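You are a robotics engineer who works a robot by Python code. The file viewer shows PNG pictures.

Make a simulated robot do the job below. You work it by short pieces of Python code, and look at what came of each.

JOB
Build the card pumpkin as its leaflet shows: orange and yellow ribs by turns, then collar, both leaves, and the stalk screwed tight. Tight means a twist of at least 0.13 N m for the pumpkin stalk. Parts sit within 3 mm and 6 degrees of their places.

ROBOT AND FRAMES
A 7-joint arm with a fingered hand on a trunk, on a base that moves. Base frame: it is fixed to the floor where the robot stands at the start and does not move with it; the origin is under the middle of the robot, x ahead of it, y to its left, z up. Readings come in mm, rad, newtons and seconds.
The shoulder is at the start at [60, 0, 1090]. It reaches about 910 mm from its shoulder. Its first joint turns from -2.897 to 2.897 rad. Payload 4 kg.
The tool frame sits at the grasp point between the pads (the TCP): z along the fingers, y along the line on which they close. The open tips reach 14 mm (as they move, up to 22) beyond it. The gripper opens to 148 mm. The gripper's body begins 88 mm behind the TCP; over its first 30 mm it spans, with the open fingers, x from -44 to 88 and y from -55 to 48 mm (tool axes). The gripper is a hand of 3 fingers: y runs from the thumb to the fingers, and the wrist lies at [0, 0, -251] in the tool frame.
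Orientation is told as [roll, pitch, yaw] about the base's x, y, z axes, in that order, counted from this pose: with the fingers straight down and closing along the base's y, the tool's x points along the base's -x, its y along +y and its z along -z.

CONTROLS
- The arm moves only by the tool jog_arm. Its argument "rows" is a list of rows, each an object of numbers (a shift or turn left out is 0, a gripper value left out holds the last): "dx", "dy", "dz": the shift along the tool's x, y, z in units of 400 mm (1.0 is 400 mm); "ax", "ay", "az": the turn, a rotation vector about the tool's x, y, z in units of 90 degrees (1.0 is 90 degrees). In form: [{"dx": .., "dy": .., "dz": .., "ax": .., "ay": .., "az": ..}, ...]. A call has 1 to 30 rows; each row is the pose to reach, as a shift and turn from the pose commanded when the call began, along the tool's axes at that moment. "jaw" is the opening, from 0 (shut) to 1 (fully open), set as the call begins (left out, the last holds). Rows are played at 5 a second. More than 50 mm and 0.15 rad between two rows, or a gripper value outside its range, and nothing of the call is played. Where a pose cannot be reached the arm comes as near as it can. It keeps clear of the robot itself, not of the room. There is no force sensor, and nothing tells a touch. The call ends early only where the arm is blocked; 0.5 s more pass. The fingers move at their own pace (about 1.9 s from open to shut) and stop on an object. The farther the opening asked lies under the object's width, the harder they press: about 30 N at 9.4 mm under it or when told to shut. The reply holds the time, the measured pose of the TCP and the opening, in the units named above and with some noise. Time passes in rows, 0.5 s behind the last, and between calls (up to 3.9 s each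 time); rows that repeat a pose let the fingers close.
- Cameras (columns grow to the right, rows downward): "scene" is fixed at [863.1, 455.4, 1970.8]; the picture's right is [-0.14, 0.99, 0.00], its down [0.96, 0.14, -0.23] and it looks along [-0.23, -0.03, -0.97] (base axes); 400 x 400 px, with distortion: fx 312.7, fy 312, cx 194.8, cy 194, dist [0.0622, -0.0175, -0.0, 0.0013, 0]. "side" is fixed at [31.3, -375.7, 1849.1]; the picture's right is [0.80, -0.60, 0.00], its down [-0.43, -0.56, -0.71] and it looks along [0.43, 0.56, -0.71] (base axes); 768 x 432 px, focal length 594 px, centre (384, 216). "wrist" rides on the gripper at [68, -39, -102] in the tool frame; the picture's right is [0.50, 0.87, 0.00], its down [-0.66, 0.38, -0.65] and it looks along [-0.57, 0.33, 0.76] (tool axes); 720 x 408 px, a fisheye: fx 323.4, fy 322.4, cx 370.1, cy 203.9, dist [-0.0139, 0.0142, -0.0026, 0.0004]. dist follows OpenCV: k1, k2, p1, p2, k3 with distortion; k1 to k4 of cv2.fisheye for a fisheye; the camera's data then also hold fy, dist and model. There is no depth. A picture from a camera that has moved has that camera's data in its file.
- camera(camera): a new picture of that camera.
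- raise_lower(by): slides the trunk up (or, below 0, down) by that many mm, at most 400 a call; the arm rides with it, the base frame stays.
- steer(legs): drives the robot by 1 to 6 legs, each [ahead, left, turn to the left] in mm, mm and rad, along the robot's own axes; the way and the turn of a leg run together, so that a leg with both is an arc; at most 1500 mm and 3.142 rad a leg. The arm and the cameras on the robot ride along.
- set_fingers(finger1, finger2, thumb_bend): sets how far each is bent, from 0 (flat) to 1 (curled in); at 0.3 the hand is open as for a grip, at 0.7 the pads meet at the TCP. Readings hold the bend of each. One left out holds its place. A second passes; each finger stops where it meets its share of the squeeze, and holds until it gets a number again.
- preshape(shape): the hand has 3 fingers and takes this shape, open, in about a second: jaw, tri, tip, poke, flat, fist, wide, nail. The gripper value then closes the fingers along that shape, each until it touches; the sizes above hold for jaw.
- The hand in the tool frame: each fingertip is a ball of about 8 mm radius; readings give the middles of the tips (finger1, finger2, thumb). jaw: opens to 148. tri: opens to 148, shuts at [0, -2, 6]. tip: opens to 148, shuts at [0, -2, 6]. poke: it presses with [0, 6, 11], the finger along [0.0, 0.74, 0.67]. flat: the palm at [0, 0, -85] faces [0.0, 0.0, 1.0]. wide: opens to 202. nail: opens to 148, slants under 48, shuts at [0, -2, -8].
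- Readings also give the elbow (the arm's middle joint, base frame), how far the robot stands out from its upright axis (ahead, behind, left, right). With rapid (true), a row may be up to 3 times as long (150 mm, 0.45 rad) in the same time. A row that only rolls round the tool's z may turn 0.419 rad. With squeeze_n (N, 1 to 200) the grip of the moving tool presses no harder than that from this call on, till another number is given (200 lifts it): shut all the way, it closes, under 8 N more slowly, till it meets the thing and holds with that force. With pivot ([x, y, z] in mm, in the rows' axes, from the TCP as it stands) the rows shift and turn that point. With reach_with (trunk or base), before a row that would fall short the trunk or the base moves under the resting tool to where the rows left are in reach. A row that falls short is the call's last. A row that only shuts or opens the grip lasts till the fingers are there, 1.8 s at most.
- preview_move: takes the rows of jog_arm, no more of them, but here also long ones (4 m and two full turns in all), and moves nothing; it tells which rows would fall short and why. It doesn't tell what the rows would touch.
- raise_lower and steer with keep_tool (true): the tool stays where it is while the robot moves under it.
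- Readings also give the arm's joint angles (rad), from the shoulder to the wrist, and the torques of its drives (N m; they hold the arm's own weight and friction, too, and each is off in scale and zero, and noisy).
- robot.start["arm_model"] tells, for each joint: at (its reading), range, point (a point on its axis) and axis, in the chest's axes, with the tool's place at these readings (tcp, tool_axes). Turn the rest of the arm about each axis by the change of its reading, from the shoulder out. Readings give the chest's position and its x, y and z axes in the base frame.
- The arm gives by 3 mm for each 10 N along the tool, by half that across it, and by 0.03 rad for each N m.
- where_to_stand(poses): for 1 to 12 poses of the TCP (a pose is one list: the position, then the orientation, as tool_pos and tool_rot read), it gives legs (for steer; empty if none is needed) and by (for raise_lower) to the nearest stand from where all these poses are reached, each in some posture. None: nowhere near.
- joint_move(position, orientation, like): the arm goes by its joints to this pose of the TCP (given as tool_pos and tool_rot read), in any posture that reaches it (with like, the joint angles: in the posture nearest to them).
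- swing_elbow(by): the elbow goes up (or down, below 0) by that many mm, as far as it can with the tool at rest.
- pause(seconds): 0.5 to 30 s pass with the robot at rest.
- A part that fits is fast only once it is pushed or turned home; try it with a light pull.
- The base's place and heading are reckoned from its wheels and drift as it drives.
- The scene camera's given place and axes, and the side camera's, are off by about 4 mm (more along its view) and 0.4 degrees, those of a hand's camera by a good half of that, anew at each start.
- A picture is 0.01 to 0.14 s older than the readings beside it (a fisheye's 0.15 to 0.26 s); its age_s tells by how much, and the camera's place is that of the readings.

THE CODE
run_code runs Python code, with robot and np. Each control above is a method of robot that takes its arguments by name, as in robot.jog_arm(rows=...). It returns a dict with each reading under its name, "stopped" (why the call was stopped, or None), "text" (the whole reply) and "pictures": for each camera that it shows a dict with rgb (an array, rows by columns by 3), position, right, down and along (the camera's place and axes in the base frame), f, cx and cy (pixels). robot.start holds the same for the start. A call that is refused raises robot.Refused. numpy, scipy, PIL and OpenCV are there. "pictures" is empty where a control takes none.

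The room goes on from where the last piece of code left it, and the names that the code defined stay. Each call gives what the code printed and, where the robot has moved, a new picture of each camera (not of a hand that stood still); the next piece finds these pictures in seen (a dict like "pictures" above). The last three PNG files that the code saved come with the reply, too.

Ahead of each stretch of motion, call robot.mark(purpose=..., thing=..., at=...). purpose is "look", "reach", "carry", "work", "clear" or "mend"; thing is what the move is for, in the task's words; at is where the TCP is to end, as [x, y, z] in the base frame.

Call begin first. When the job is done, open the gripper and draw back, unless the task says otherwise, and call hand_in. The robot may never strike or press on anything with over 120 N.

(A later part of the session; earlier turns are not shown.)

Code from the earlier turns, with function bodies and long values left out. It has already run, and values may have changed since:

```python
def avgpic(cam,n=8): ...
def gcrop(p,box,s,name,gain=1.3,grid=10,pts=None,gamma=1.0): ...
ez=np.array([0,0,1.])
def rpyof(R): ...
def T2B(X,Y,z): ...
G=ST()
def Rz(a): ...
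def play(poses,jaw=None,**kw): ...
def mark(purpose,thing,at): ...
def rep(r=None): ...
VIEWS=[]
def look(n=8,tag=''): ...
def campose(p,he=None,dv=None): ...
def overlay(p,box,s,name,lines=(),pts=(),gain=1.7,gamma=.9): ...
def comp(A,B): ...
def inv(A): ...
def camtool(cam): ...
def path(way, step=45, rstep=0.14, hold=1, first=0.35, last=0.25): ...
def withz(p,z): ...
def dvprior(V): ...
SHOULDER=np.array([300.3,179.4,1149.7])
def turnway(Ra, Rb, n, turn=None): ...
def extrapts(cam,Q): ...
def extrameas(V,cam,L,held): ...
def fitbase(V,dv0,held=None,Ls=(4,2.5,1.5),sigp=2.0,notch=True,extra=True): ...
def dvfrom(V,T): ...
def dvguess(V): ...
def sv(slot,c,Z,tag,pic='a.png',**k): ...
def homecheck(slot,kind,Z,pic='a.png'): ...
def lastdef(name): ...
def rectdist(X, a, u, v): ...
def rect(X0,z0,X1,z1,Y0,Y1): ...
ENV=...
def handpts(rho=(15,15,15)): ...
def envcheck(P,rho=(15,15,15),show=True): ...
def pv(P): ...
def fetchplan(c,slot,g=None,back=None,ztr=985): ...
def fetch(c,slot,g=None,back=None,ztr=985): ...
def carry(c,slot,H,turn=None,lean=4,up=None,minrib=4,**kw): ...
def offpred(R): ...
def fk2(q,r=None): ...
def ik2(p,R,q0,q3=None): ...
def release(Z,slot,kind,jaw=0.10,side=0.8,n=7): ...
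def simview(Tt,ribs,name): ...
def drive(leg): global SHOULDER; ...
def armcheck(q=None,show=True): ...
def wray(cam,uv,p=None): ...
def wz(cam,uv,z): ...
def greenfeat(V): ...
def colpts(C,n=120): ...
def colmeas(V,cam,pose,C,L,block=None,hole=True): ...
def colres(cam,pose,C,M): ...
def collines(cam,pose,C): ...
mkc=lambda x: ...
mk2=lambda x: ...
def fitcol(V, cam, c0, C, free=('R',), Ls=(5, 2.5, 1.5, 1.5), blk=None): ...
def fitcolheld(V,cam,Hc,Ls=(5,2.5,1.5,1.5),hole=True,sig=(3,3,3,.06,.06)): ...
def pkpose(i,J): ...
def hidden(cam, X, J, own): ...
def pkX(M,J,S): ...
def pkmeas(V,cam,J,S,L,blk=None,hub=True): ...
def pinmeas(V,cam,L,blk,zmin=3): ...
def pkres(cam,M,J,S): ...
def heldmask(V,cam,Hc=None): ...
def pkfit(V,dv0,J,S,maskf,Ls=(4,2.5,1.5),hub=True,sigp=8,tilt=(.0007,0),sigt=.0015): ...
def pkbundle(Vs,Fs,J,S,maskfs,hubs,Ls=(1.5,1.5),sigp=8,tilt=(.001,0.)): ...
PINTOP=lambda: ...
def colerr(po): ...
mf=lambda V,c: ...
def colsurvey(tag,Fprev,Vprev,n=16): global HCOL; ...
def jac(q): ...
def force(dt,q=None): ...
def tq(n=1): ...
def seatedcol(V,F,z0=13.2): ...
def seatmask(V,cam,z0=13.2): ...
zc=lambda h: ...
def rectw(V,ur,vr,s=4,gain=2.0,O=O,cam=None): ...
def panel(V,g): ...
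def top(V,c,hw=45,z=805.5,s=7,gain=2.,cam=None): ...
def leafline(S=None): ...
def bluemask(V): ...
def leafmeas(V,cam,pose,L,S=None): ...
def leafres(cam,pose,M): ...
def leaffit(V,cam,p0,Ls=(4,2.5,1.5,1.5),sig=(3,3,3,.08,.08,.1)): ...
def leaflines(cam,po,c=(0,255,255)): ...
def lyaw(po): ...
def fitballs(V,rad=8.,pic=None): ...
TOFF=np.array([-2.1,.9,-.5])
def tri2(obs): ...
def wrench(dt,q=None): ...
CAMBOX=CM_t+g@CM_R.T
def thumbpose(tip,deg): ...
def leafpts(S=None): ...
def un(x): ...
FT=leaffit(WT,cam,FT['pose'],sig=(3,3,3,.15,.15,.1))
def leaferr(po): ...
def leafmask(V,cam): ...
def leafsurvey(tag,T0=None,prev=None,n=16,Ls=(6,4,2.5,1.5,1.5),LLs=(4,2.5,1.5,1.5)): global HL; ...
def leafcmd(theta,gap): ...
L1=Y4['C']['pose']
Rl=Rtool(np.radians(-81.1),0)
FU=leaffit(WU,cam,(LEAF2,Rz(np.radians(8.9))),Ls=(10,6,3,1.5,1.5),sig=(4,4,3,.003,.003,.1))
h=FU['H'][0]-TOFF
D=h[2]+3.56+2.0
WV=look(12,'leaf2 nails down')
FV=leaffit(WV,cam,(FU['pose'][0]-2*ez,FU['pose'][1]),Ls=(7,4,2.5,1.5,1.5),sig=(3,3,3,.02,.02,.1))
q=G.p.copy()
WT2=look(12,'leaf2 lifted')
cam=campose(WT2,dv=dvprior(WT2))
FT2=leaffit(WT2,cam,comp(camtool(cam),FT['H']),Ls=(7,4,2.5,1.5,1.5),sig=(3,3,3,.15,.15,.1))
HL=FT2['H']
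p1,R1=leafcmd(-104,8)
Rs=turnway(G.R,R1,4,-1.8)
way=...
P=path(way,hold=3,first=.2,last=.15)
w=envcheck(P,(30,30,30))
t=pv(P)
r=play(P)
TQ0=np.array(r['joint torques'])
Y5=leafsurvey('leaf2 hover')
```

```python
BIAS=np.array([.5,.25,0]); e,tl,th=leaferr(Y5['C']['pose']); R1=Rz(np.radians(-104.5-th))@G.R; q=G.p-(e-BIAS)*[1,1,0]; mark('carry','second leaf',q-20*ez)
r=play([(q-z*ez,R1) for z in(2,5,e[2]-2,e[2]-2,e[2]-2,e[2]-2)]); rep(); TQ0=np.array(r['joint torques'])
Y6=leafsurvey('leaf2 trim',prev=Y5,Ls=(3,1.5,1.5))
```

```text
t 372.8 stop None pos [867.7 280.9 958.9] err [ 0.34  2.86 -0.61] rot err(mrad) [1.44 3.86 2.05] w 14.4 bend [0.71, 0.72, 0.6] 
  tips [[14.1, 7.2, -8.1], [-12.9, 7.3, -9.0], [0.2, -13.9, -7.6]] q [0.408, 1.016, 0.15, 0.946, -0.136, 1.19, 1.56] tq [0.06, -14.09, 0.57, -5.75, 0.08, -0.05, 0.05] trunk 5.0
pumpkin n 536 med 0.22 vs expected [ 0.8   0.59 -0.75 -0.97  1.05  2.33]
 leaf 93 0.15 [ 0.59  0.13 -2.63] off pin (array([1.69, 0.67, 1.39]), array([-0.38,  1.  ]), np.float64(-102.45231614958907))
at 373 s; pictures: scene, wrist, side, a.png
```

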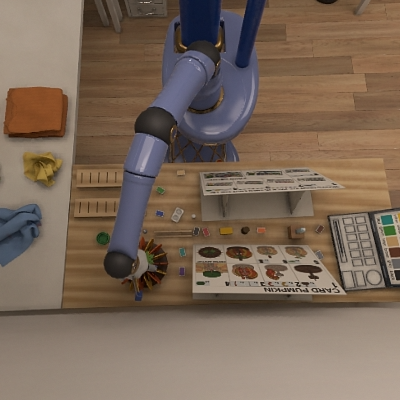

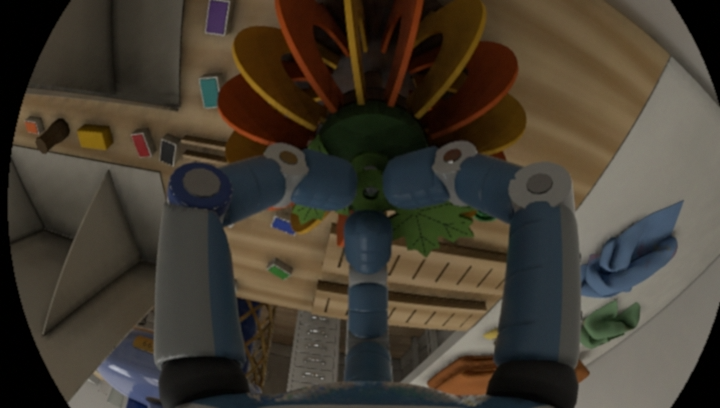

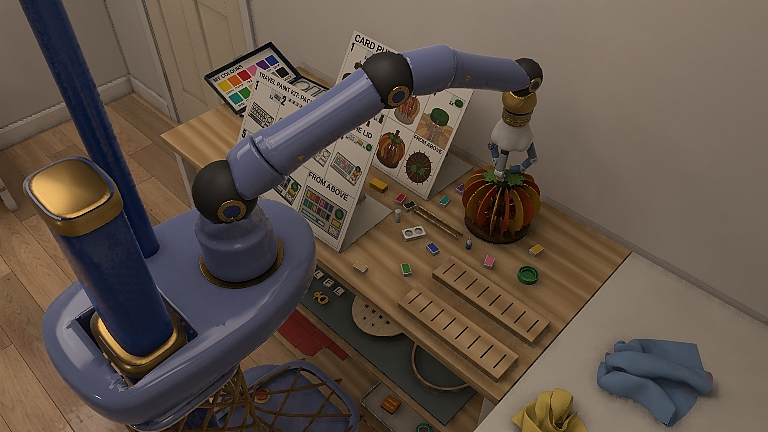

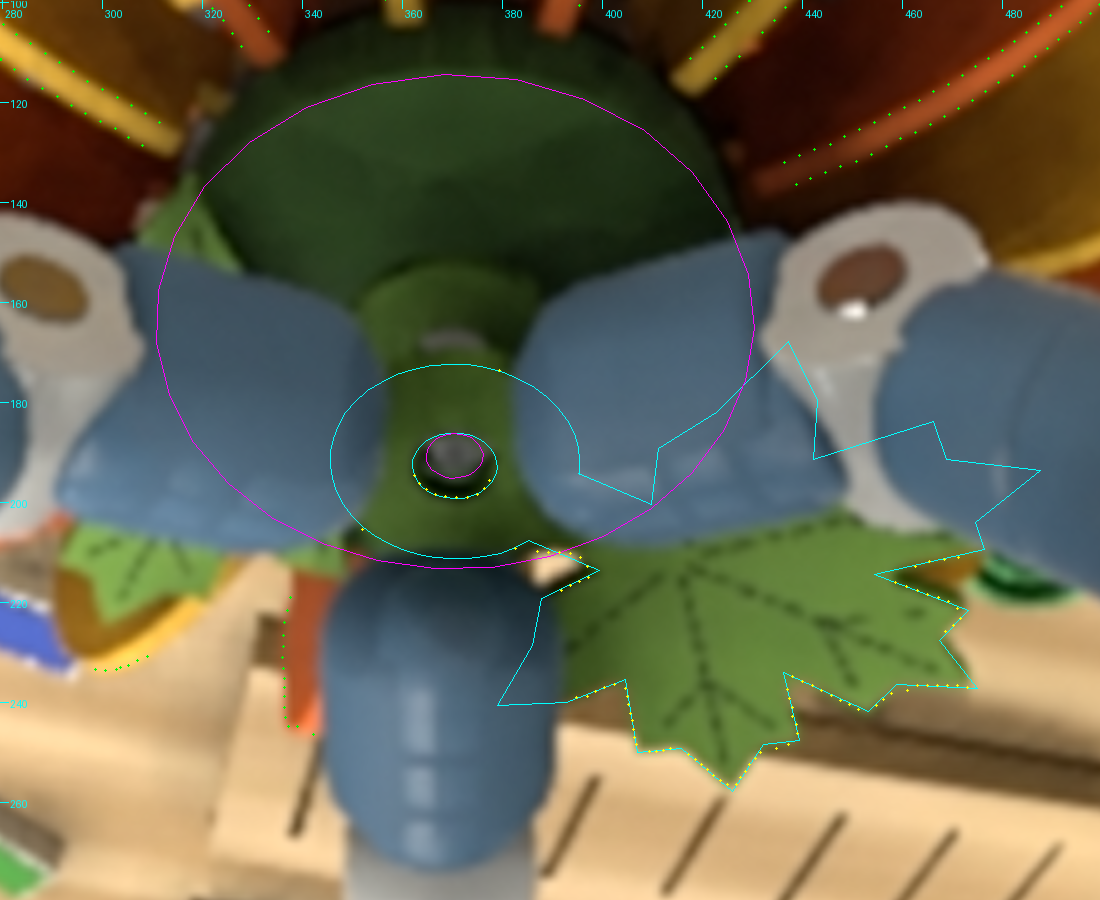

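```python
q=G.p+[-1.25,-.45,0]; R1=Rz(np.radians(-1.5))@R1; mark('work','second leaf',q-6*ez)
r=play([(q-z*ez,R1) for z in(0,1,3,5,6,6,6)]); rep(); print(force(np.array(r['joint torques'])-TQ0))
Y7=leafsurvey('leaf2 on pin',prev=Y6,Ls=(3,1.5,1.5),LLs=(6,4,2.5,1.5,1.5))
```

```text
t 374.3 stop None pos [866.7 281.7 950.6] err [ 0.59  4.11 -2.91] rot err(mrad) [1.54 3.83 3.23] w 14.6 bend [0.71, 0.72, 0.6] 
  tips [[14.1, 7.2, -8.1], [-12.9, 7.3, -9.0], [0.6, -14.9, -7.3]] q [0.408, 1.021, 0.141, 0.958, -0.131, 1.171, 1.581] tq [0.04, -14.09, 0.58, -5.79, -0.08, -0.08, 0.06] trunk 5.0
(array([-0.11,  0.25,  0.04]), array([-0.16,  0.01,  0.12,  0.01, -0.11,  0.01,  0.01]))
pumpkin n 503 med 0.22 vs expected [-0.1  -0.73 -1.49  0.35  0.04  0.01]
 leaf 88 0.16 [ 0.81 -0.25 -2.94] off pin (array([ 0.66, -0.22, -5.79]), array([-0.11,  0.39]), np.float64(-103.16253934667753))
at 374 s; pictures: scene, wrist, side, a.png
```

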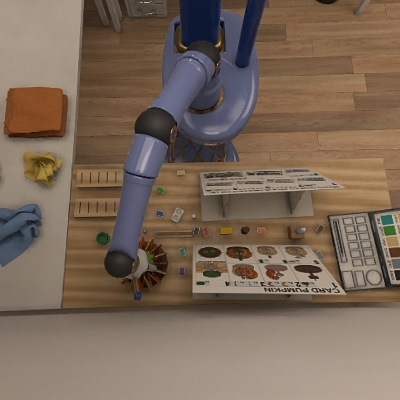

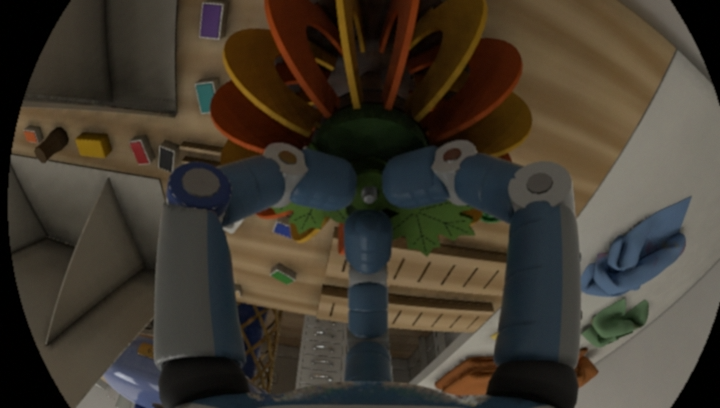

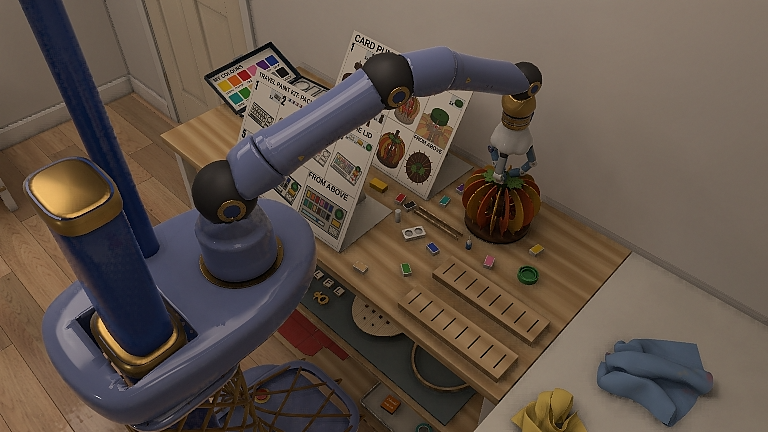

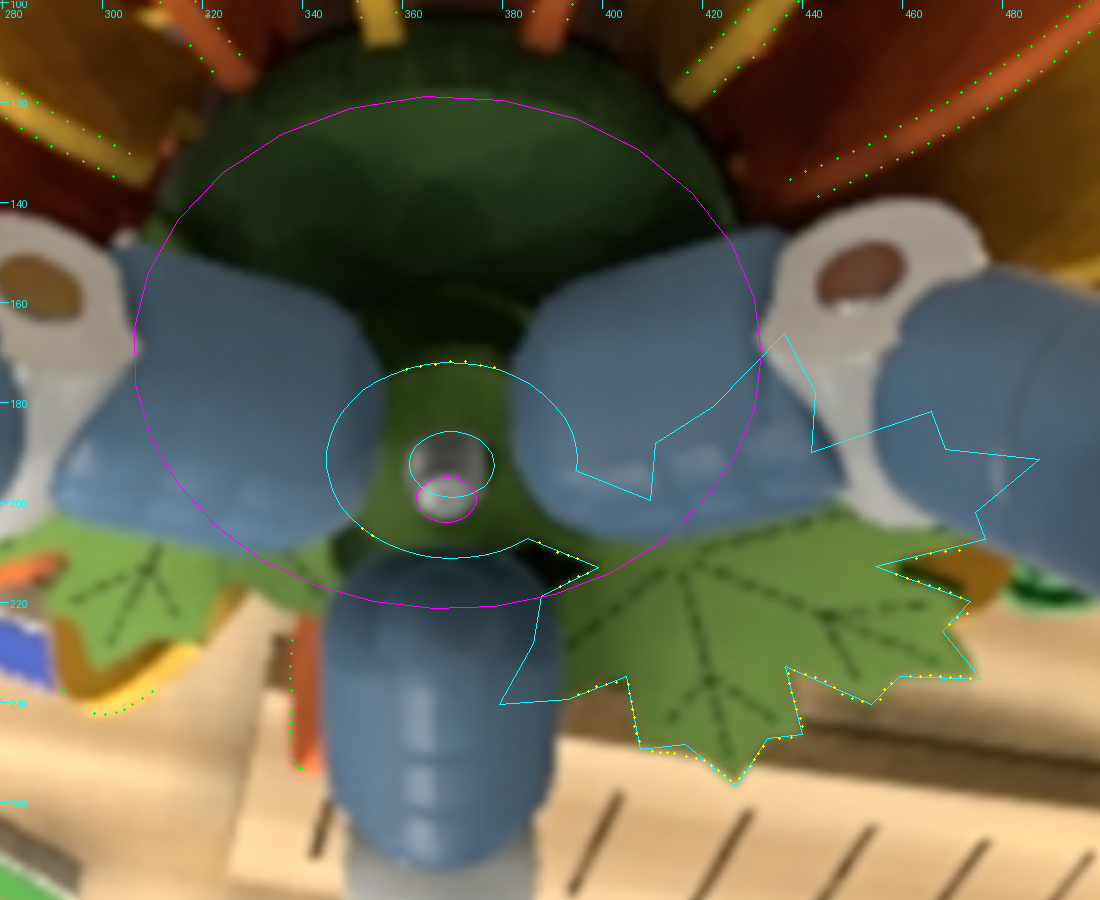

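```python
q=G.p.copy(); R2=Rz(np.radians(-1.))@R1; mark('work','second leaf',q-5.3*ez)
r=play([(q-z*ez,R2) for z in(1.5,3.8,5.3,5.3,5.3)]); rep(); print(force(np.array(r['joint torques'])-TQ0))
mark('clear','second leaf',G.p+40*ez); r=play([(G.p,R2)]*3,jaw=0.19); rep(); print(force(np.array(r['joint torques'])-TQ0))
HL=(HL[0]+[0,0,1.8],HL[1]); Y8=leafsurvey('leaf2 released',prev=Y7,Ls=(4,2.5,1.5,1.5),LLs=(9,6,4,2.5,1.5,1.5))
F=leaffit(Y8['V'],Y8['F']['cam'],L1,Ls=(6,4,2.5,1.5),sig=(.5,.5,.6,.05,.05,.1)); print('leaf1',leaferr(F['pose']),F['n'],F['med'])
```

```text
t 375.5 stop None pos [868.  280.5 946.1] err [ 1.89  2.91 -2.11] rot err(mrad) [-0.52  3.12  0.69] w 14.5 bend [0.71, 0.72, 0.6] 
  tips [[14.1, 7.2, -8.1], [-12.5, 5.5, -7.7], [0.0, -13.0, -8.3]] q [0.405, 1.021, 0.138, 0.97, -0.127, 1.157, 1.599] tq [0.32, -13.54, 0.3, -5.46, -0.11, 0.36, 0.03] trunk 5.0
(array([1.58, 0.34, 0.06]), array([-0.12,  0.22,  0.06, -0.22, -0.07,  0.03, -0.02]))
t 377.1 stop None pos [867.6 280.3 946.1] err [ 1.49  2.71 -2.11] rot err(mrad) [-0.52  3.12  0.69] w 27.6 bend [0.67, 0.68, 0.56] 
  tips [[18.6, 10.8, -8.5], [-18.9, 10.1, -8.3], [0.0, -21.8, -8.1]] q [0.405, 1.021, 0.138, 0.97, -0.127, 1.157, 1.599] tq [0.0, -13.84, 0.48, -5.66, 0.09, -0.04, 0.03] trunk 5.0
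(array([ 0.02, -0.02,  0.37]), array([-0.05,  0.02, -0.08, -0.03,  0.01,  0.  , -0.02]))
pumpkin n 451 med 0.22 vs expected [-1.09  1.01  1.14 -0.7  -0.95  0.14]
 leaf 103 0.20 [ 1.15  0.07 -1.78] off pin (array([ -0.06,   0.58, -11.14]), array([ 0.62, -7.83]), np.float64(-104.75713931780531))
leaf1 (array([ -0.98,  -0.8 , -14.06]), array([-4.63, -3.03]), np.float64(116.86119684643621)) 77 0.2086171798719612
at 377 s; pictures: scene, wrist, side, a.png
```

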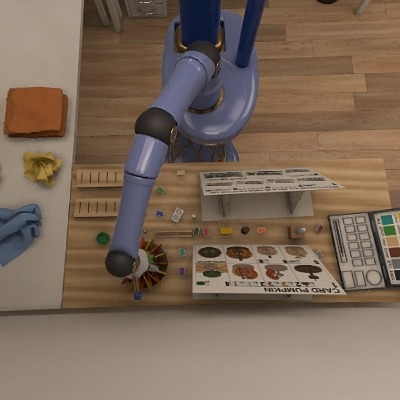

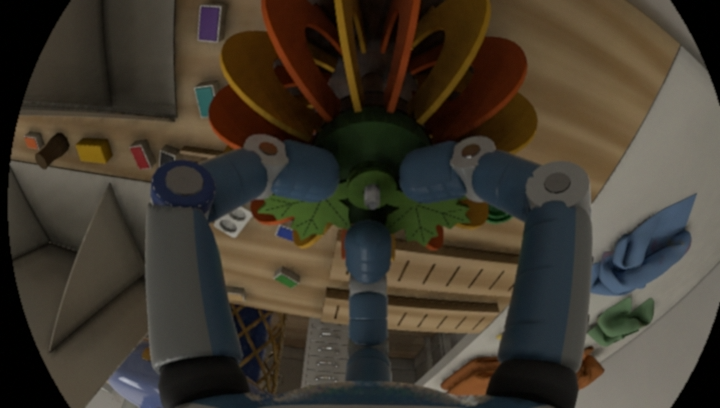

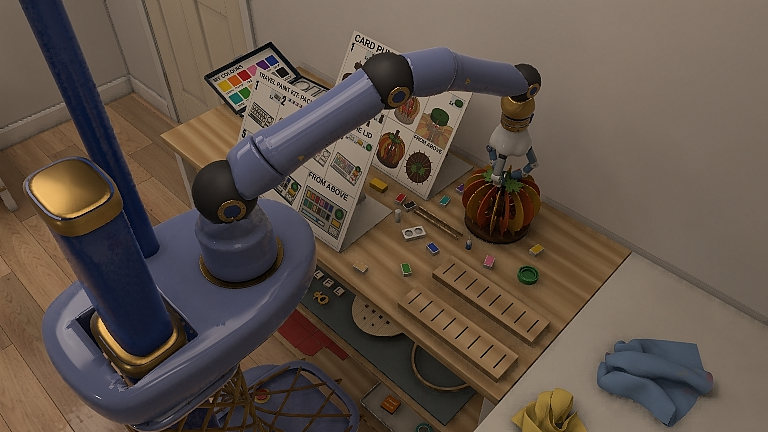

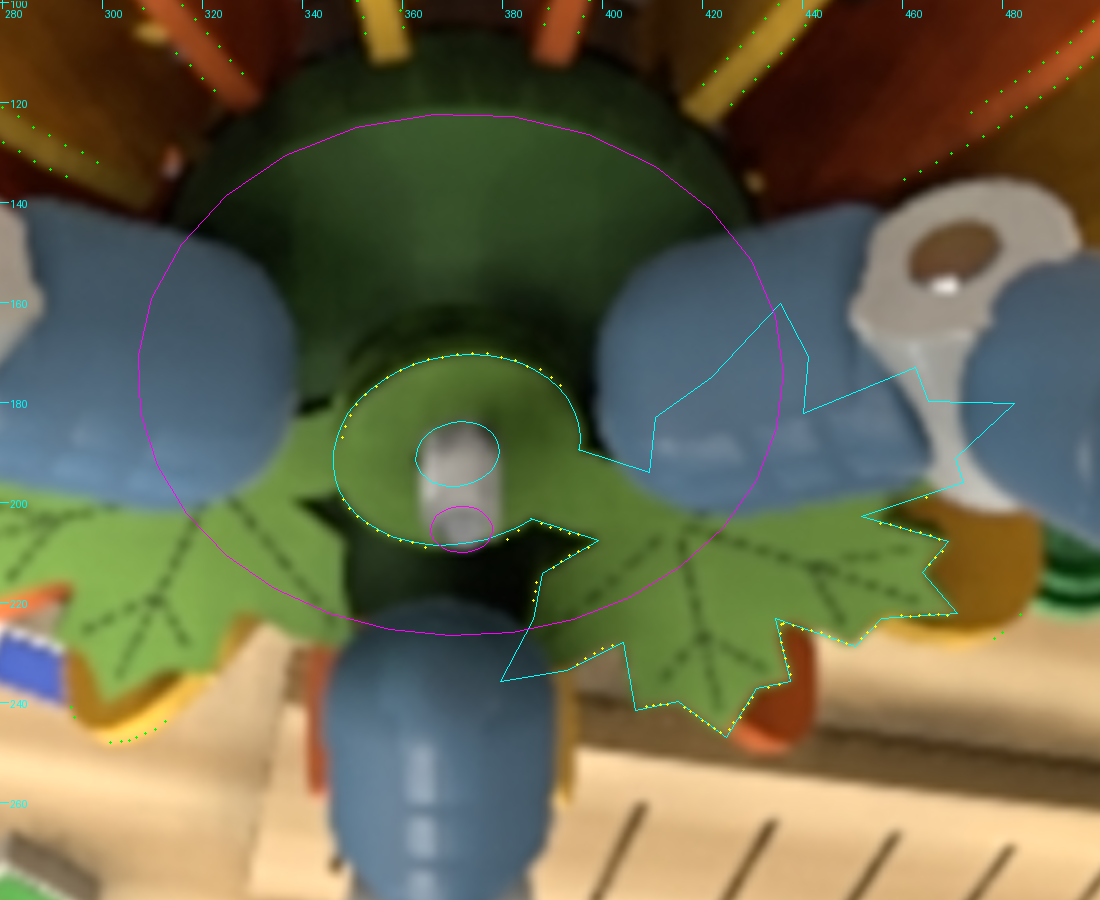

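```python
for n in ['play','path','line','turnway','pv','envcheck','armcheck','rep','look','force','mark','Rtool','ik2','fk2']:
    try:
        print('#####',n); r_=lastdef(n)
        if r_: print(r_)
    except Exception as e: print(n,e)
```

```text
##### play
##### path
('lib7.py', 'def path(way,step=45,rstep=0.14,hold=1,first=0.35,last=0.25):\n    # way: list of (position, R, corner radius); the turn of each leg runs with the leg (each under 180 degrees)\n    W=[(G.p,G.R,0)]+[(np.array(w[0],float),w[1],w[2] if len(w)>2 else 0) for w in way]\n    n=len(W)-1; Ls=[max(np.linalg.norm(W[i+1][0]-W[i][0]),1e-6) for i in range(n)]\n    vs=[Rot.from_matrix(W[i][1].T@W[i+1][1]).as_rotvec() for i in range(n)]\n    def at(i,t): return W[i][0]+(W[i+1][0]-W[i][0])*t, W[i][1]@rv(vs[i]*t)\n    a=[0]+[min(W[i][2]/Ls[i],.5 if i<n-1 else .9) for i in range(1,n)]; b=[min(W[i+1][2]/Ls[i],.5 if i>0 else .9) for i in range(n-1)]+[0]\n    D=[]\n    for i in range(n):\n        for t in np.linspace(a[i],1-b[i],60): D.append(at(i,t))\n        if i<n-1 and(b[i]>0 or a[i+1]>0):\n            for t in np.linspace(0,1,40)[1:-1]:\n                p,R=at(i,1-b[i]*(1-t)); q,Q=at(i+1,a[i+1]*t)\n                D.append((p+(q-p)*t,R@rv(Rot.from_matrix(R.T@Q).as_rotvec()*t)))\n    Pp=np.array([d[0] for d in D]); RR=Rot.from_matrix(np.array([d[1] for d in D]))\n    c=np.r_[0,np.cumsum(np.maximum(np.linalg.norm(np.diff(Pp,axis=0),axis=1)/step,(RR[:-1].inv()*RR[1:]).magnitude()/rstep)+1e-9)]\n    for N in range(1,200):\n        k=np.arange(N); v=np.minimum(1,np.minimum(first+.35*k,last+.3*(N-1-k)))\n        if v.sum()>=c[-1]: break\n    s=np.cumsum(v)*c[-1]/v.sum(); out=[]\n    for x in s:\n        j=min(np.searchsorted(c,x),len(c)-1); j=max(j,1); t=(x-c[j-1])/(c[j]-c[j-1])\n        out.append((Pp[j-1]+(Pp[j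]-Pp[j-1])*t,D[j-1][1]@rv(Rot.from_matrix(D[j-1][1].T@D[j][1]).as_rotvec()*t)))\n    out[-1]=(W[-1][0],W[-1][1])\n    return out+out[-1:]*hold')
##### line
##### turnway
('lib14.py', "def turnway(Ra,Rb,n,turn=None):\n    # orientations from Ra to Rb in n legs; the yaw turns by 'turn' (rad) if given\n    ya=np.arctan2(-Ra[1,0],-Ra[0,0]); yb=np.arctan2(-Rb[1,0],-Rb[0,0]); d=(yb-ya+np.pi)%(2*np.pi)-np.pi\n    if turn is not None: d+=2*np.pi*np.round((turn-d)/(2*np.pi))\n    A=Rz(-ya)@Ra; B=Rz(-yb)@Rb; v=Rot.from_matrix(A.T@B).as_rotvec()\n    return [Rz(ya+d*t)@A@rv(v*t) for t in np.arange(1,n+1)/n]")
##### pv
('lib28.py', "def pv(P):\n    n=int(np.ceil(len(P)/29)); S=P[n-1::n]\n    if S[-1] is not P[-1]: S=S+[P[-1]]\n    return robot.preview_move(rows=mkrows(S))['text']")
##### envcheck
('lib28.py', "def envcheck(P,rho=(15,15,15),show=True):\n    Q,rad=handpts(rho); w={}\n    for p,R in dense(P):\n        X=p+Q@R.T\n        for k,r in ENV.items():\n            d=(rectdist(X,*r)-rad).min()\n            if d<w.get(k,1e9): w[k]=round(float(d))\n    if show: print('room',w)\n    return min(w.values())")
##### armcheck
('lib32.py', "def armcheck(q=None,show=True):\n    q=G.last['joint angles'] if q is None else q; p,R,J=fk2(q); w={}\n    X=np.vstack([np.linspace(J[1],J[3],12),np.linspace(J[3],J[5],14)]); rad=np.r_[[58.]*12,np.linspace(55,42,14)]\n    for k,r in ENV.items(): w[k]=round(float((rectdist(X,*r)-rad).min()))\n    if show: print('arm room',w,'elbow',TB(J[3]).round()[0])\n    return min(w.values())")
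##### rep
##### look
##### force
('lib38.py', "def force(dt,q=None):\n    Jm=jac(G.last['joint angles'] if q is None else q); w=1/np.array([.15,.25,.15,.18,.06,.06,.03])\n    F=np.linalg.lstsq(-Jm[:3].T*w[:,None],np.array(dt)*w,rcond=None)[0]; return F,(np.array(dt)+Jm[:3].T@F).round(2)")
##### mark
##### Rtool
##### ik2
('lib30.py', 'def ik2(p,R,q0,q3=None):\n    def f(q):\n        a,B,J=fk2(q); return np.r_[a-p,300*Rot.from_matrix(B@R.T).as_rotvec(),[100*(q[2]-q3)] if q3 is not None else .5*(q-q0)]\n    s=least_squares(f,q0); return s.x,np.abs(s.fun[:6]).max()')
##### fk2
('lib30.py', "def fk2(q,r=None):\n    r=r or G.last; pts=np.array(AM['point'],float); axs=np.array(AM['axis'],float); R=np.eye(3); t=np.zeros(3); J=[]\n    for i in range(7):\n        a=R@axs[i]; p=R@pts[i]+t; J.append(p); Q=rv(a/np.linalg.norm(a)*(q[i]-AM['at'][i])); R=Q@R; t=Q@(t-p)+p\n    C=np.array(r['chest axes']).T; c=np.array(r['chest position'])\n    return c+C@(R@np.array(AM['tcp'])+t),C@R@np.array(AM['tool_axes']).T,np.array([c+C@j for j in J])")
at 377 s; pictures: none, as the robot has not moved
```

```python
import inspect,glob,re,os
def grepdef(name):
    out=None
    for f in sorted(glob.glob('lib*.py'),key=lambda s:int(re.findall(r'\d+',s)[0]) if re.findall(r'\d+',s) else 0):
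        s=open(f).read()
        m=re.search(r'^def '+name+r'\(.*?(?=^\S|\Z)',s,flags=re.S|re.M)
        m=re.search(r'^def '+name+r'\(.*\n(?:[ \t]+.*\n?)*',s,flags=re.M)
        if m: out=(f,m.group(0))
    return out
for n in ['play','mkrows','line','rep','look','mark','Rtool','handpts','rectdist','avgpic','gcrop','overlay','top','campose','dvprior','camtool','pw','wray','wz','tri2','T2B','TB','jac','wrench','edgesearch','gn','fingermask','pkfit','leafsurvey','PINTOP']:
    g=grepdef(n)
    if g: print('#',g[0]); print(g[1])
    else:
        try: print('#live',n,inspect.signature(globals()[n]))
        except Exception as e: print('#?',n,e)
print(ENV); print(CAMBOX); print(len(VIEWS))
```

```text
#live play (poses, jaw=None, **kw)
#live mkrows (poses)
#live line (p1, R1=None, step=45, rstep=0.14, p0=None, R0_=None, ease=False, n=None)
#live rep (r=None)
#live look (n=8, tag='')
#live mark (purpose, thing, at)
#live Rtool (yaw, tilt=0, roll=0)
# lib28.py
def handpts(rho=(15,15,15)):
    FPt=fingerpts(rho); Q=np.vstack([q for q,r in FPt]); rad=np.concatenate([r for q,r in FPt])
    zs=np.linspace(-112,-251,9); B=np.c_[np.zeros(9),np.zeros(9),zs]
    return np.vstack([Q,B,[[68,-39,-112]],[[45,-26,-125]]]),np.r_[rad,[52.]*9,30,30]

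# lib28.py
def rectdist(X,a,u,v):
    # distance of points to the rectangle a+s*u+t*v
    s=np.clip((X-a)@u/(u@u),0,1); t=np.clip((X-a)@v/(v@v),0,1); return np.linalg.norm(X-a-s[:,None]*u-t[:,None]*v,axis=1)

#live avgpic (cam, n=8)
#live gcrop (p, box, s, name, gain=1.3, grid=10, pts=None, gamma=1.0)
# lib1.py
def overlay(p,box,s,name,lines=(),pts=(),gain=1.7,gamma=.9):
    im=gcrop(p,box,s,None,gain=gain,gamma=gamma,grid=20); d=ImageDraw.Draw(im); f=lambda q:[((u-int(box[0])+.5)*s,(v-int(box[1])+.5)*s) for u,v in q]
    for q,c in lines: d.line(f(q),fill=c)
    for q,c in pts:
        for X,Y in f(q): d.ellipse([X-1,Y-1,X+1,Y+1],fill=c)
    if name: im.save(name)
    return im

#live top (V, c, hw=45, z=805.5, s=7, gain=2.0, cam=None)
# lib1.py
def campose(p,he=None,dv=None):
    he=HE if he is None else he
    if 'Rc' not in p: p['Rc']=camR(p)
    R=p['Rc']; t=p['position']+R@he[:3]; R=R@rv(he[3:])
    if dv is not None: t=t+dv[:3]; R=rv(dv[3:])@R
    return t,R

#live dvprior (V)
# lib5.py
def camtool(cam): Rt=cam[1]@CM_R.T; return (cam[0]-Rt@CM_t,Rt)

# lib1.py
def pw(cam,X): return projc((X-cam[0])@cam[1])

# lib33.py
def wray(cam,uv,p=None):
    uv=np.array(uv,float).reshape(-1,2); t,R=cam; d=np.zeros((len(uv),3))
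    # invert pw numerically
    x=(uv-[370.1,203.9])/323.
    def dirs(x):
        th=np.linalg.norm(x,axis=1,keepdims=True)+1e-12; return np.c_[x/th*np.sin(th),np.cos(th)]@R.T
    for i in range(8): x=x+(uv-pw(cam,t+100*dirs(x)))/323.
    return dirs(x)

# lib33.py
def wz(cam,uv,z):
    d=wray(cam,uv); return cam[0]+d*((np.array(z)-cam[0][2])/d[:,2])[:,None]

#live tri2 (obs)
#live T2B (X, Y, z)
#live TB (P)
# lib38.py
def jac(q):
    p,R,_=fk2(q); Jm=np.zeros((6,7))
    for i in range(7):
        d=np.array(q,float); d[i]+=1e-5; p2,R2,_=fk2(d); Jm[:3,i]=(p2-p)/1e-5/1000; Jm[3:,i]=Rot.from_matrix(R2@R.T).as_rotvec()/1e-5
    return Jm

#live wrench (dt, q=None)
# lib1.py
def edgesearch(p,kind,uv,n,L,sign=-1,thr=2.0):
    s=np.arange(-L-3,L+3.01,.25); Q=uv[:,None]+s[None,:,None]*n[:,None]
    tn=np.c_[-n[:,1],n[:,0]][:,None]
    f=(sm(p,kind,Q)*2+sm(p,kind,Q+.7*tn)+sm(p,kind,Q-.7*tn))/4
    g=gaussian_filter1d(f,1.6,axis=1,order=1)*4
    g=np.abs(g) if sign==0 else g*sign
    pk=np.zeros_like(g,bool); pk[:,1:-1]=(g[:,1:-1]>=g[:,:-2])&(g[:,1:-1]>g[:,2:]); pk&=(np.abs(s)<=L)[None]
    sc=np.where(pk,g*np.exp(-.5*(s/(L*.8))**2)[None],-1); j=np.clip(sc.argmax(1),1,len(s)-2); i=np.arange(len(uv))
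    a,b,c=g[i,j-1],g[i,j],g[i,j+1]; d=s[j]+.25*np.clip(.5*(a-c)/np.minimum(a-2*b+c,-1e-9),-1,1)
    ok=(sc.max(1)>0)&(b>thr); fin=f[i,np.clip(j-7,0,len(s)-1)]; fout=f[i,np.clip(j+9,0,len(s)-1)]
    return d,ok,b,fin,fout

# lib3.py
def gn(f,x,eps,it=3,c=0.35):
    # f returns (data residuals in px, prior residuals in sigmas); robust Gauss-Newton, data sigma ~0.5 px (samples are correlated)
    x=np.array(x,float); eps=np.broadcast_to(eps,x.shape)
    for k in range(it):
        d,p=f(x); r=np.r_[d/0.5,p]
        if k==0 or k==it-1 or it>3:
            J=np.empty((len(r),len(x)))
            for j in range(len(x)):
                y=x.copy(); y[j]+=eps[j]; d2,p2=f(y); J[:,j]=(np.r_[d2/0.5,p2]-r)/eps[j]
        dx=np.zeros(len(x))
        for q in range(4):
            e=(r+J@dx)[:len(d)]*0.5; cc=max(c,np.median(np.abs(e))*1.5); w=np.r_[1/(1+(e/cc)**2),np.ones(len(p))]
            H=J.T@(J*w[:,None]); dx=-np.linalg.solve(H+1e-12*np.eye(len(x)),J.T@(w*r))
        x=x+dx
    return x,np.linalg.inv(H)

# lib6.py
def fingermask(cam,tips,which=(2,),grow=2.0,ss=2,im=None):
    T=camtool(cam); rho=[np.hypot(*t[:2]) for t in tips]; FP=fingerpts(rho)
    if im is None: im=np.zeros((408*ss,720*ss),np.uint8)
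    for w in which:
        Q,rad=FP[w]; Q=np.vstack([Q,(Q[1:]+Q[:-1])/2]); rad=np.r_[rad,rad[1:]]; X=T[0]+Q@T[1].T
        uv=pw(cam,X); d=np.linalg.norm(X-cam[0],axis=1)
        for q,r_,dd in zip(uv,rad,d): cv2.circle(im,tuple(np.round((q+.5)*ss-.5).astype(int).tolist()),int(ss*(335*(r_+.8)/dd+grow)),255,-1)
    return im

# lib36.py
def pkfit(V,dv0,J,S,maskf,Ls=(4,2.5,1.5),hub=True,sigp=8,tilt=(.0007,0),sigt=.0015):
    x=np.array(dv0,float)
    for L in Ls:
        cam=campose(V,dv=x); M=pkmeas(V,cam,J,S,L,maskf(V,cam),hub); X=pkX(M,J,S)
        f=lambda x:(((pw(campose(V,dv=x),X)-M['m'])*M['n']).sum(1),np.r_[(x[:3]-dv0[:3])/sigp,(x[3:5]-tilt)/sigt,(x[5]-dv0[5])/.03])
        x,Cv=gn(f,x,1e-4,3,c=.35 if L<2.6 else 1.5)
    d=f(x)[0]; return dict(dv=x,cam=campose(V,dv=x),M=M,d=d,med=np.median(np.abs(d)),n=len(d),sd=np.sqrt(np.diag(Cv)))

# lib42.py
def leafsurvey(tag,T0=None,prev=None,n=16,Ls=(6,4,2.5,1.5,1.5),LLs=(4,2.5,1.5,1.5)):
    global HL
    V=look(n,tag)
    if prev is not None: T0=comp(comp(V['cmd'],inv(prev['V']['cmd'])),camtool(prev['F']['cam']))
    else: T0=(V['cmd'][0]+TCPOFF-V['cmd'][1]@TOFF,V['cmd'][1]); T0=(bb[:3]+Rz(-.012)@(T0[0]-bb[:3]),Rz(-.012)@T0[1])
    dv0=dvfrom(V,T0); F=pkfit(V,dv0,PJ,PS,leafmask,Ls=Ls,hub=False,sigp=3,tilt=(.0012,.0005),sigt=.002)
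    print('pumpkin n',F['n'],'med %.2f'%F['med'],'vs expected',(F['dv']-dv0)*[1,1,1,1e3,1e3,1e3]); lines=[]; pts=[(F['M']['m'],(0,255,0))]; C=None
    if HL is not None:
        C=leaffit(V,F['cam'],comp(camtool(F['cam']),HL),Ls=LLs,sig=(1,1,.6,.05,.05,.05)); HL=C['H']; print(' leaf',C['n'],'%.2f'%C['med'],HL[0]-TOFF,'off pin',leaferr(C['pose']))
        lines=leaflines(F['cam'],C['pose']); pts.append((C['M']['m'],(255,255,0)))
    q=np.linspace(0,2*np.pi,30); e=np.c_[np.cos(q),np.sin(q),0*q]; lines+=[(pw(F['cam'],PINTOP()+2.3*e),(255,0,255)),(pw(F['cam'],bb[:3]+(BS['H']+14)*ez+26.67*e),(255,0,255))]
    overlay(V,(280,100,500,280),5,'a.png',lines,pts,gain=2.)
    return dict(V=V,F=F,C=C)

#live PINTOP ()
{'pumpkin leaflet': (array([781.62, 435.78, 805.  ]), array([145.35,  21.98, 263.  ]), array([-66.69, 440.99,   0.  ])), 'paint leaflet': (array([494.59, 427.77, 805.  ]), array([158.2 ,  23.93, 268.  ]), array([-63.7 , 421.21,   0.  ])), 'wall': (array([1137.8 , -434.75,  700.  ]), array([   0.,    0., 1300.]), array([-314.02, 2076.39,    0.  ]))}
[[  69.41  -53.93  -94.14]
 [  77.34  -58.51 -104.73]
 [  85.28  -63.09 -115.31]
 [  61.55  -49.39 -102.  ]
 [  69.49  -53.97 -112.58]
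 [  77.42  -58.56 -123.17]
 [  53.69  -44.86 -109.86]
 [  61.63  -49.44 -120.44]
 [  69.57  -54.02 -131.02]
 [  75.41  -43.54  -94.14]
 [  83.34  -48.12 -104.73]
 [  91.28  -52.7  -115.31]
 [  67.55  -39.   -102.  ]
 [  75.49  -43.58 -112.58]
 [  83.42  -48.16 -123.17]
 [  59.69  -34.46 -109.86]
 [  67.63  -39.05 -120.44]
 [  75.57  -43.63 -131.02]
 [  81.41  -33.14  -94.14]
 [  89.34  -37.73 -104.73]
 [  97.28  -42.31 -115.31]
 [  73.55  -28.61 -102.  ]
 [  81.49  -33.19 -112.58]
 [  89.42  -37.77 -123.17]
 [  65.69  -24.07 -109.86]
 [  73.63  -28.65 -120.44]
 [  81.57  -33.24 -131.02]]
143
at 377 s; pictures: none, as the robot has not moved
```

```python
import os
print(sorted(os.listdir('.'))[:200])
Ss=avgpic('side',12); Sc=avgpic('scene',12)
print(type(Ss), Ss.keys() if isinstance(Ss,dict) else '')
gcrop(Sc,(200,190,290,270),11,'a.png',gain=1.6)
gcrop(Ss,(0,0,768,432),1.6 if False else 2,'b.png',gain=1.3,grid=50)
W=avgpic('wrist',8); gcrop(W,(0,0,720,408),2,'c.png',gain=1.8,grid=50)
```

```text
['.link', '.mark', '.new', '.shown', 'a.png', 'b.png', 'c.png', 'lib1.py', 'lib10.py', 'lib11.py', 'lib12.py', 'lib13.py', 'lib14.py', 'lib15.py', 'lib16.py', 'lib17.py', 'lib18.py', 'lib19.py', 'lib2.py', 'lib20.py', 'lib21.py', 'lib22.py', 'lib23.py', 'lib24.py', 'lib25.py', 'lib26.py', 'lib27.py', 'lib28.py', 'lib29.py', 'lib3.py', 'lib30.py', 'lib31.py', 'lib32.py', 'lib33.py', 'lib34.py', 'lib35.py', 'lib36.py', 'lib37.py', 'lib38.py', 'lib39.py', 'lib4.py', 'lib40.py', 'lib41.py', 'lib42.py', 'lib5.py', 'lib6.py', 'lib7.py', 'lib8.py', 'lib9.py', 'now.json', 'pics', 'printed.txt']
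<class 'dict'> dict_keys(['position', 'right', 'down', 'along', 'f', 'cx', 'cy', 'age_s', 'rgb', 'f32'])
at 377 s; pictures: a.png, b.png, c.png
```

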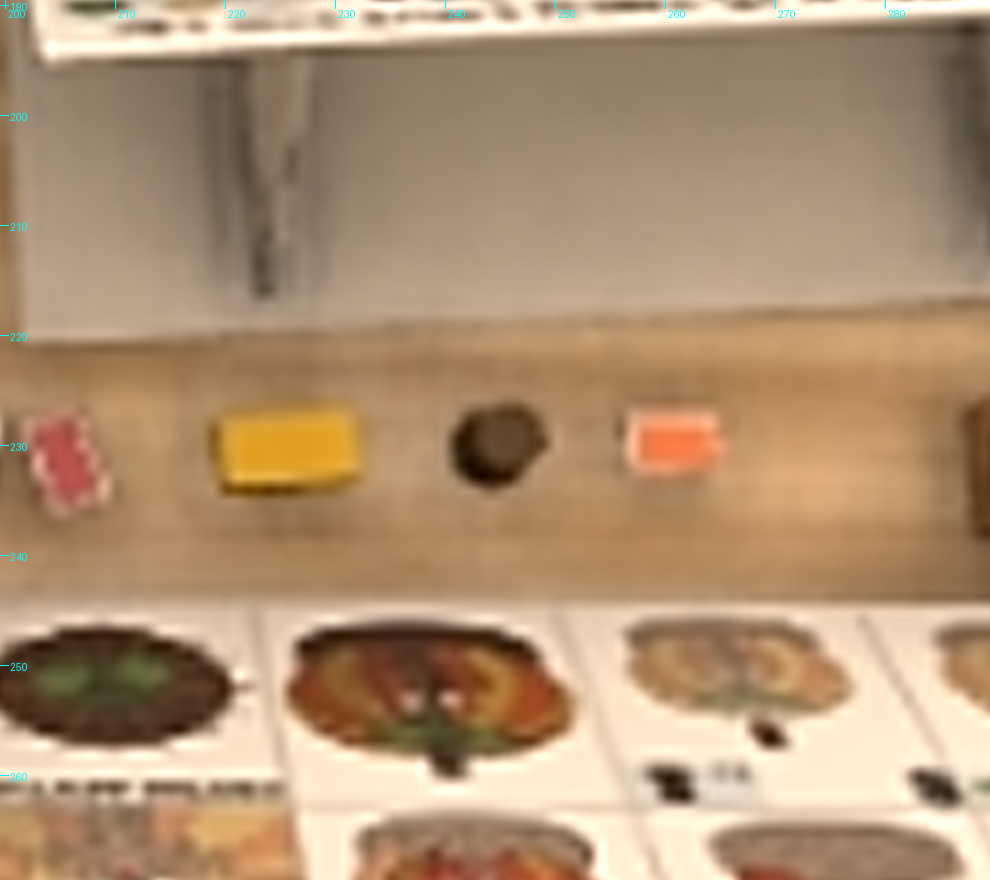

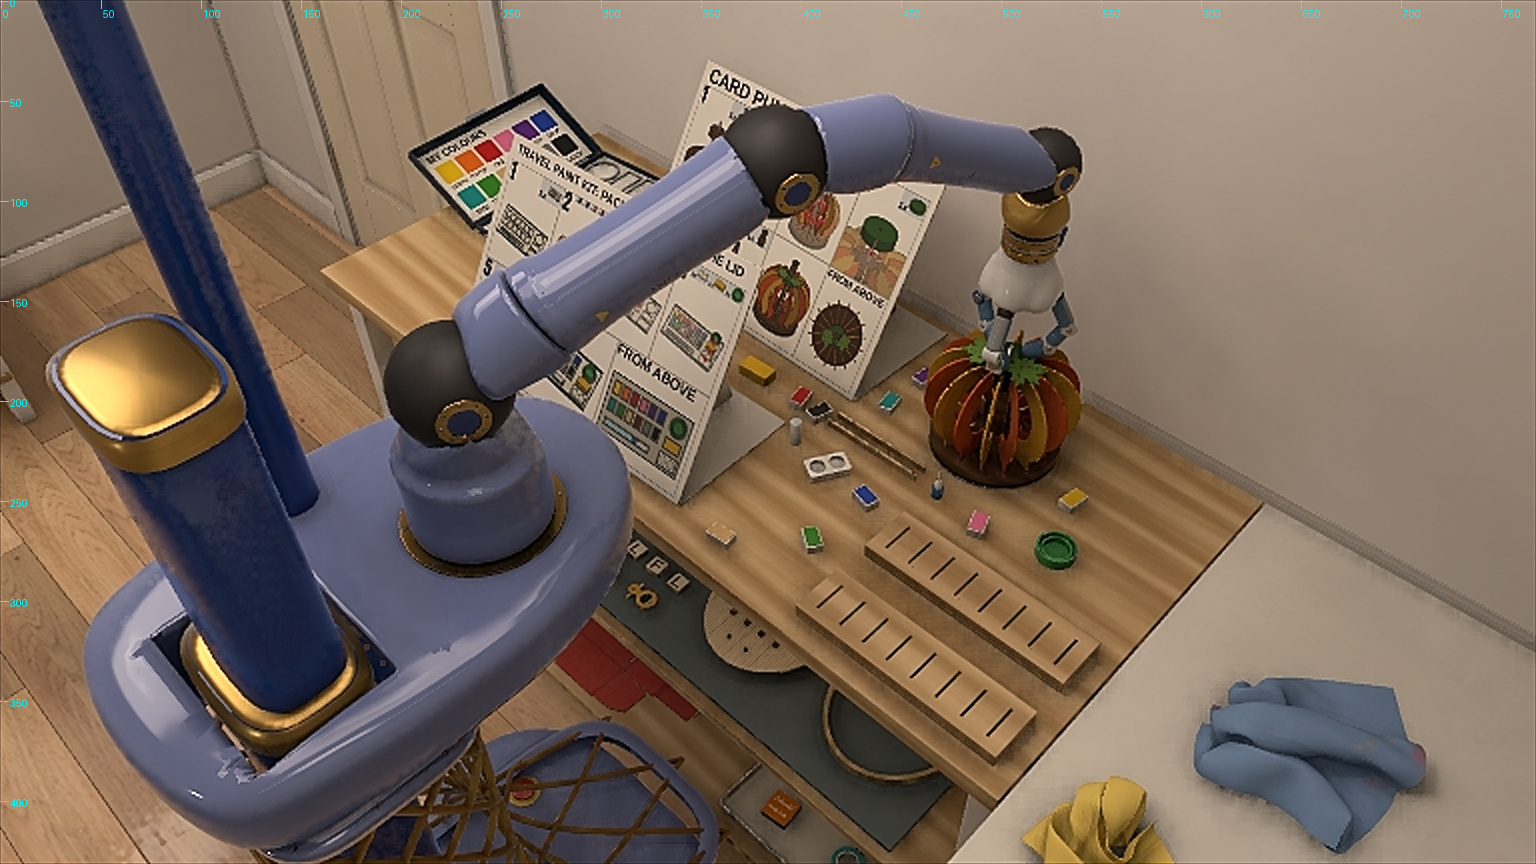

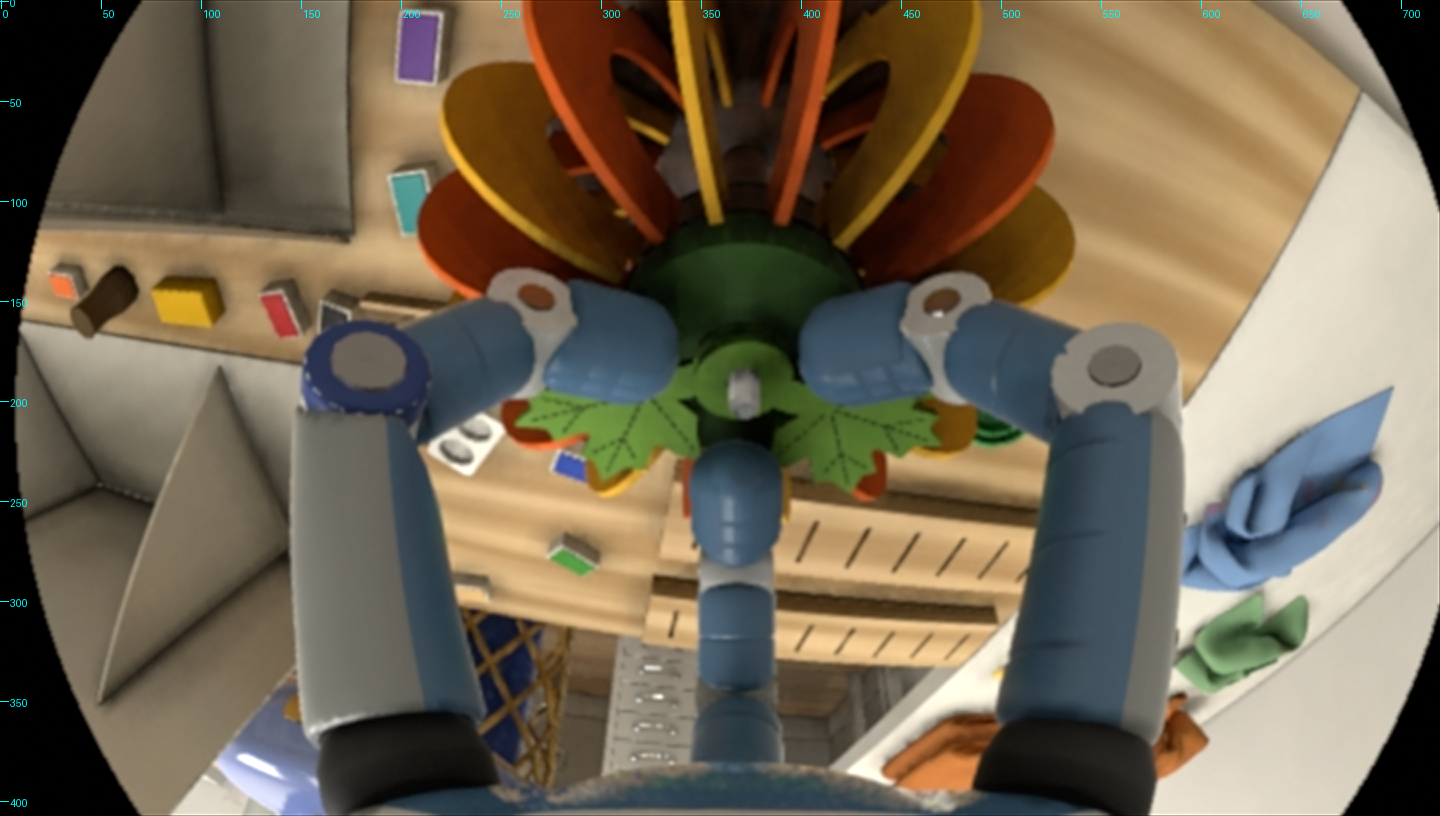

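```python
W=avgpic('wrist',24)
gcrop(W,(10,110,120,190),10,'a.png',gain=2.6,gamma=.8)
gcrop(Ss,(330,30,480,200),6,'b.png',gain=1.5,grid=50)
gcrop(Sc,(190,235,330,330),8,'c.png',gain=1.2,grid=20)
print(os.listdir('pics')[:10], len(os.listdir('pics')))
for i,V in enumerate(VIEWS):
    if i>=70: print(i,V.get('tag'),V['cmd'][0].round(),np.degrees(np.arctan2(-V['cmd'][1][1,0],-V['cmd'][1][0,0])).round(),end=' | ')
```

```text
['485_wrist.png', '1545_wrist.json', '1404_wrist.json', '516_wrist.png', '2214_wrist.json', '289_wrist.png', '898_wrist.json', '2365_wrist.json', '2024_side.png', '001_scene.png'] 4722
70 in 4 [857. 358. 917.] 99.0 | 71 released 4 [853. 358. 917.] 99.0 | 72 pre y4 [707. 141. 951.] 9.0 | 73 hover 5 [829. 349. 929.] 120.0 | 74 trim 5 [827. 347. 926.] 119.0 | 75 in 5 [827. 346. 917.] 118.0 | 76 released 5 [825. 346. 917.] 118.0 | 77 pre o5 [584. 154. 953.] 9.0 | 78 hover 6 [809. 326. 932.] 143.0 | 79 trim 6 [808. 325. 927.] 142.0 | 80 in 6 [809. 325. 917.] 142.0 | 81 released 6 [807. 323. 917.] 142.0 | 82 pre y5 [699. 172. 952.] 9.0 | 83 hover 7 [796. 300. 931.] 166.0 | 84 trim 7 [796. 299. 926.] 167.0 | 85 trim 7 [796. 297. 925.] 167.0 | 86 in 7 [796. 298. 917.] 166.0 | 87 released 7 [795. 296. 917.] 166.0 | 88 pre o6 [581. 186. 952.] 9.0 | 89 hover 8 [795. 270. 931.] -172.0 | 90 trim 8 [796. 268. 928.] -172.0 | 91 in 8 [795. 267. 919.] -171.0 | 92 released 8 [795. 266. 919.] -171.0 | 93 pre y6 [694. 204. 952.] 9.0 | 94 hover 9 [805. 241. 931.] -149.0 | 95 trim 9 [805. 242. 927.] -148.0 | 96 trim 9 [805. 241. 927.] -148.0 | 97 in 9 [805. 241. 919.] -148.0 | 98 released 9 [806. 239. 919.] -148.0 | 99 pre o7 [577. 218. 951.] 9.0 | 100 hover 10 [824. 219. 930.] -127.0 | 101 trim 10 [825. 217. 922.] -125.0 | 102 in 10 [824. 217. 914.] -125.0 | 103 released 10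 [827. 216. 914.] -125.0 | 104 pre y7 [696. 237. 948.] 9.0 | 105 hover 11 [851. 200. 924.] -104.0 | 106 trim 11 [851. 200. 921.] -100.0 | 107 in 11 [851. 199. 912.] -100.0 | 108 released 11 [853. 199. 912.] -100.0 | 109 after drive 2 [ 593.  647. 1135.] -51.0 | 110 collar high [503. 954. 990.] -51.0 | 111 collar pre [506. 922. 853.] -51.0 | 112 collar gripped [503. 921. 819.] -51.0 | 113 collar hover A [ 868.  276. 1055.] -51.0 | 114 collar hover B [866. 275. 980.] -51.0 | 115 collar on pin [865. 276. 972.] -51.0 | 116 collar down [864. 275. 957.] -51.0 | 117 collar released [864. 275. 957.] -51.0 | 118 collar pressed [869. 277. 955.] -51.0 | 119 collar pressed 2 [869. 277. 950.] -51.0 | 120 collar seated [ 847.  285. 1015.] -58.0 | 121 leaf1 pre [566. 355. 852.] -81.0 | 122 leaf1 low [562. 354. 813.] -81.0 | 123 leaf1 touch [563. 355. 806.] -81.0 | 124 leaf1 thumb [563. 355. 824.] -81.0 | 125 leaf1 thumb down [562. 357. 809.] -81.0 | 126 leaf1 pushed [577. 360. 810.] -81.0 | 127 leaf1 nails down [575. 357. 804.] -81.0 | 128 leaf1 nails down 2 [574. 357. 801.] -81.0 | 129 leaf1 nails down 3 [574. 357. 799.] -81.0 | 130 leaf1 shut [574. 357. 799.] -81.0 | 131 leaf1 lifted [574. 357. 832.] -81.0 | 132 leaf1 hover [869. 278. 969.] 40.0 | 133 leaf1 trim [869. 280. 961.] 39.0 | 134 leaf1 on pin [868. 280. 954.] 39.0 | 135 leaf1 released [868. 280. 944.] 38.0 | 136 leaf2 pre [427. 981. 820.] -81.0 | 137 leaf2 nails down [422. 981. 797.] -81.0 | 138 leaf2 lifted [422. 981. 830.] -81.0 | 139 leaf2 hover [868. 280. 967.] 175.0 | 140 leaf2 trim [867. 278. 960.] 174.0 | 141 leaf2 on pin [866. 278. 954.] 172.0 | 142 leaf2 released [866. 278. 948.] 171.0 |
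at 377 s; pictures: a.png, b.png, c.png
```

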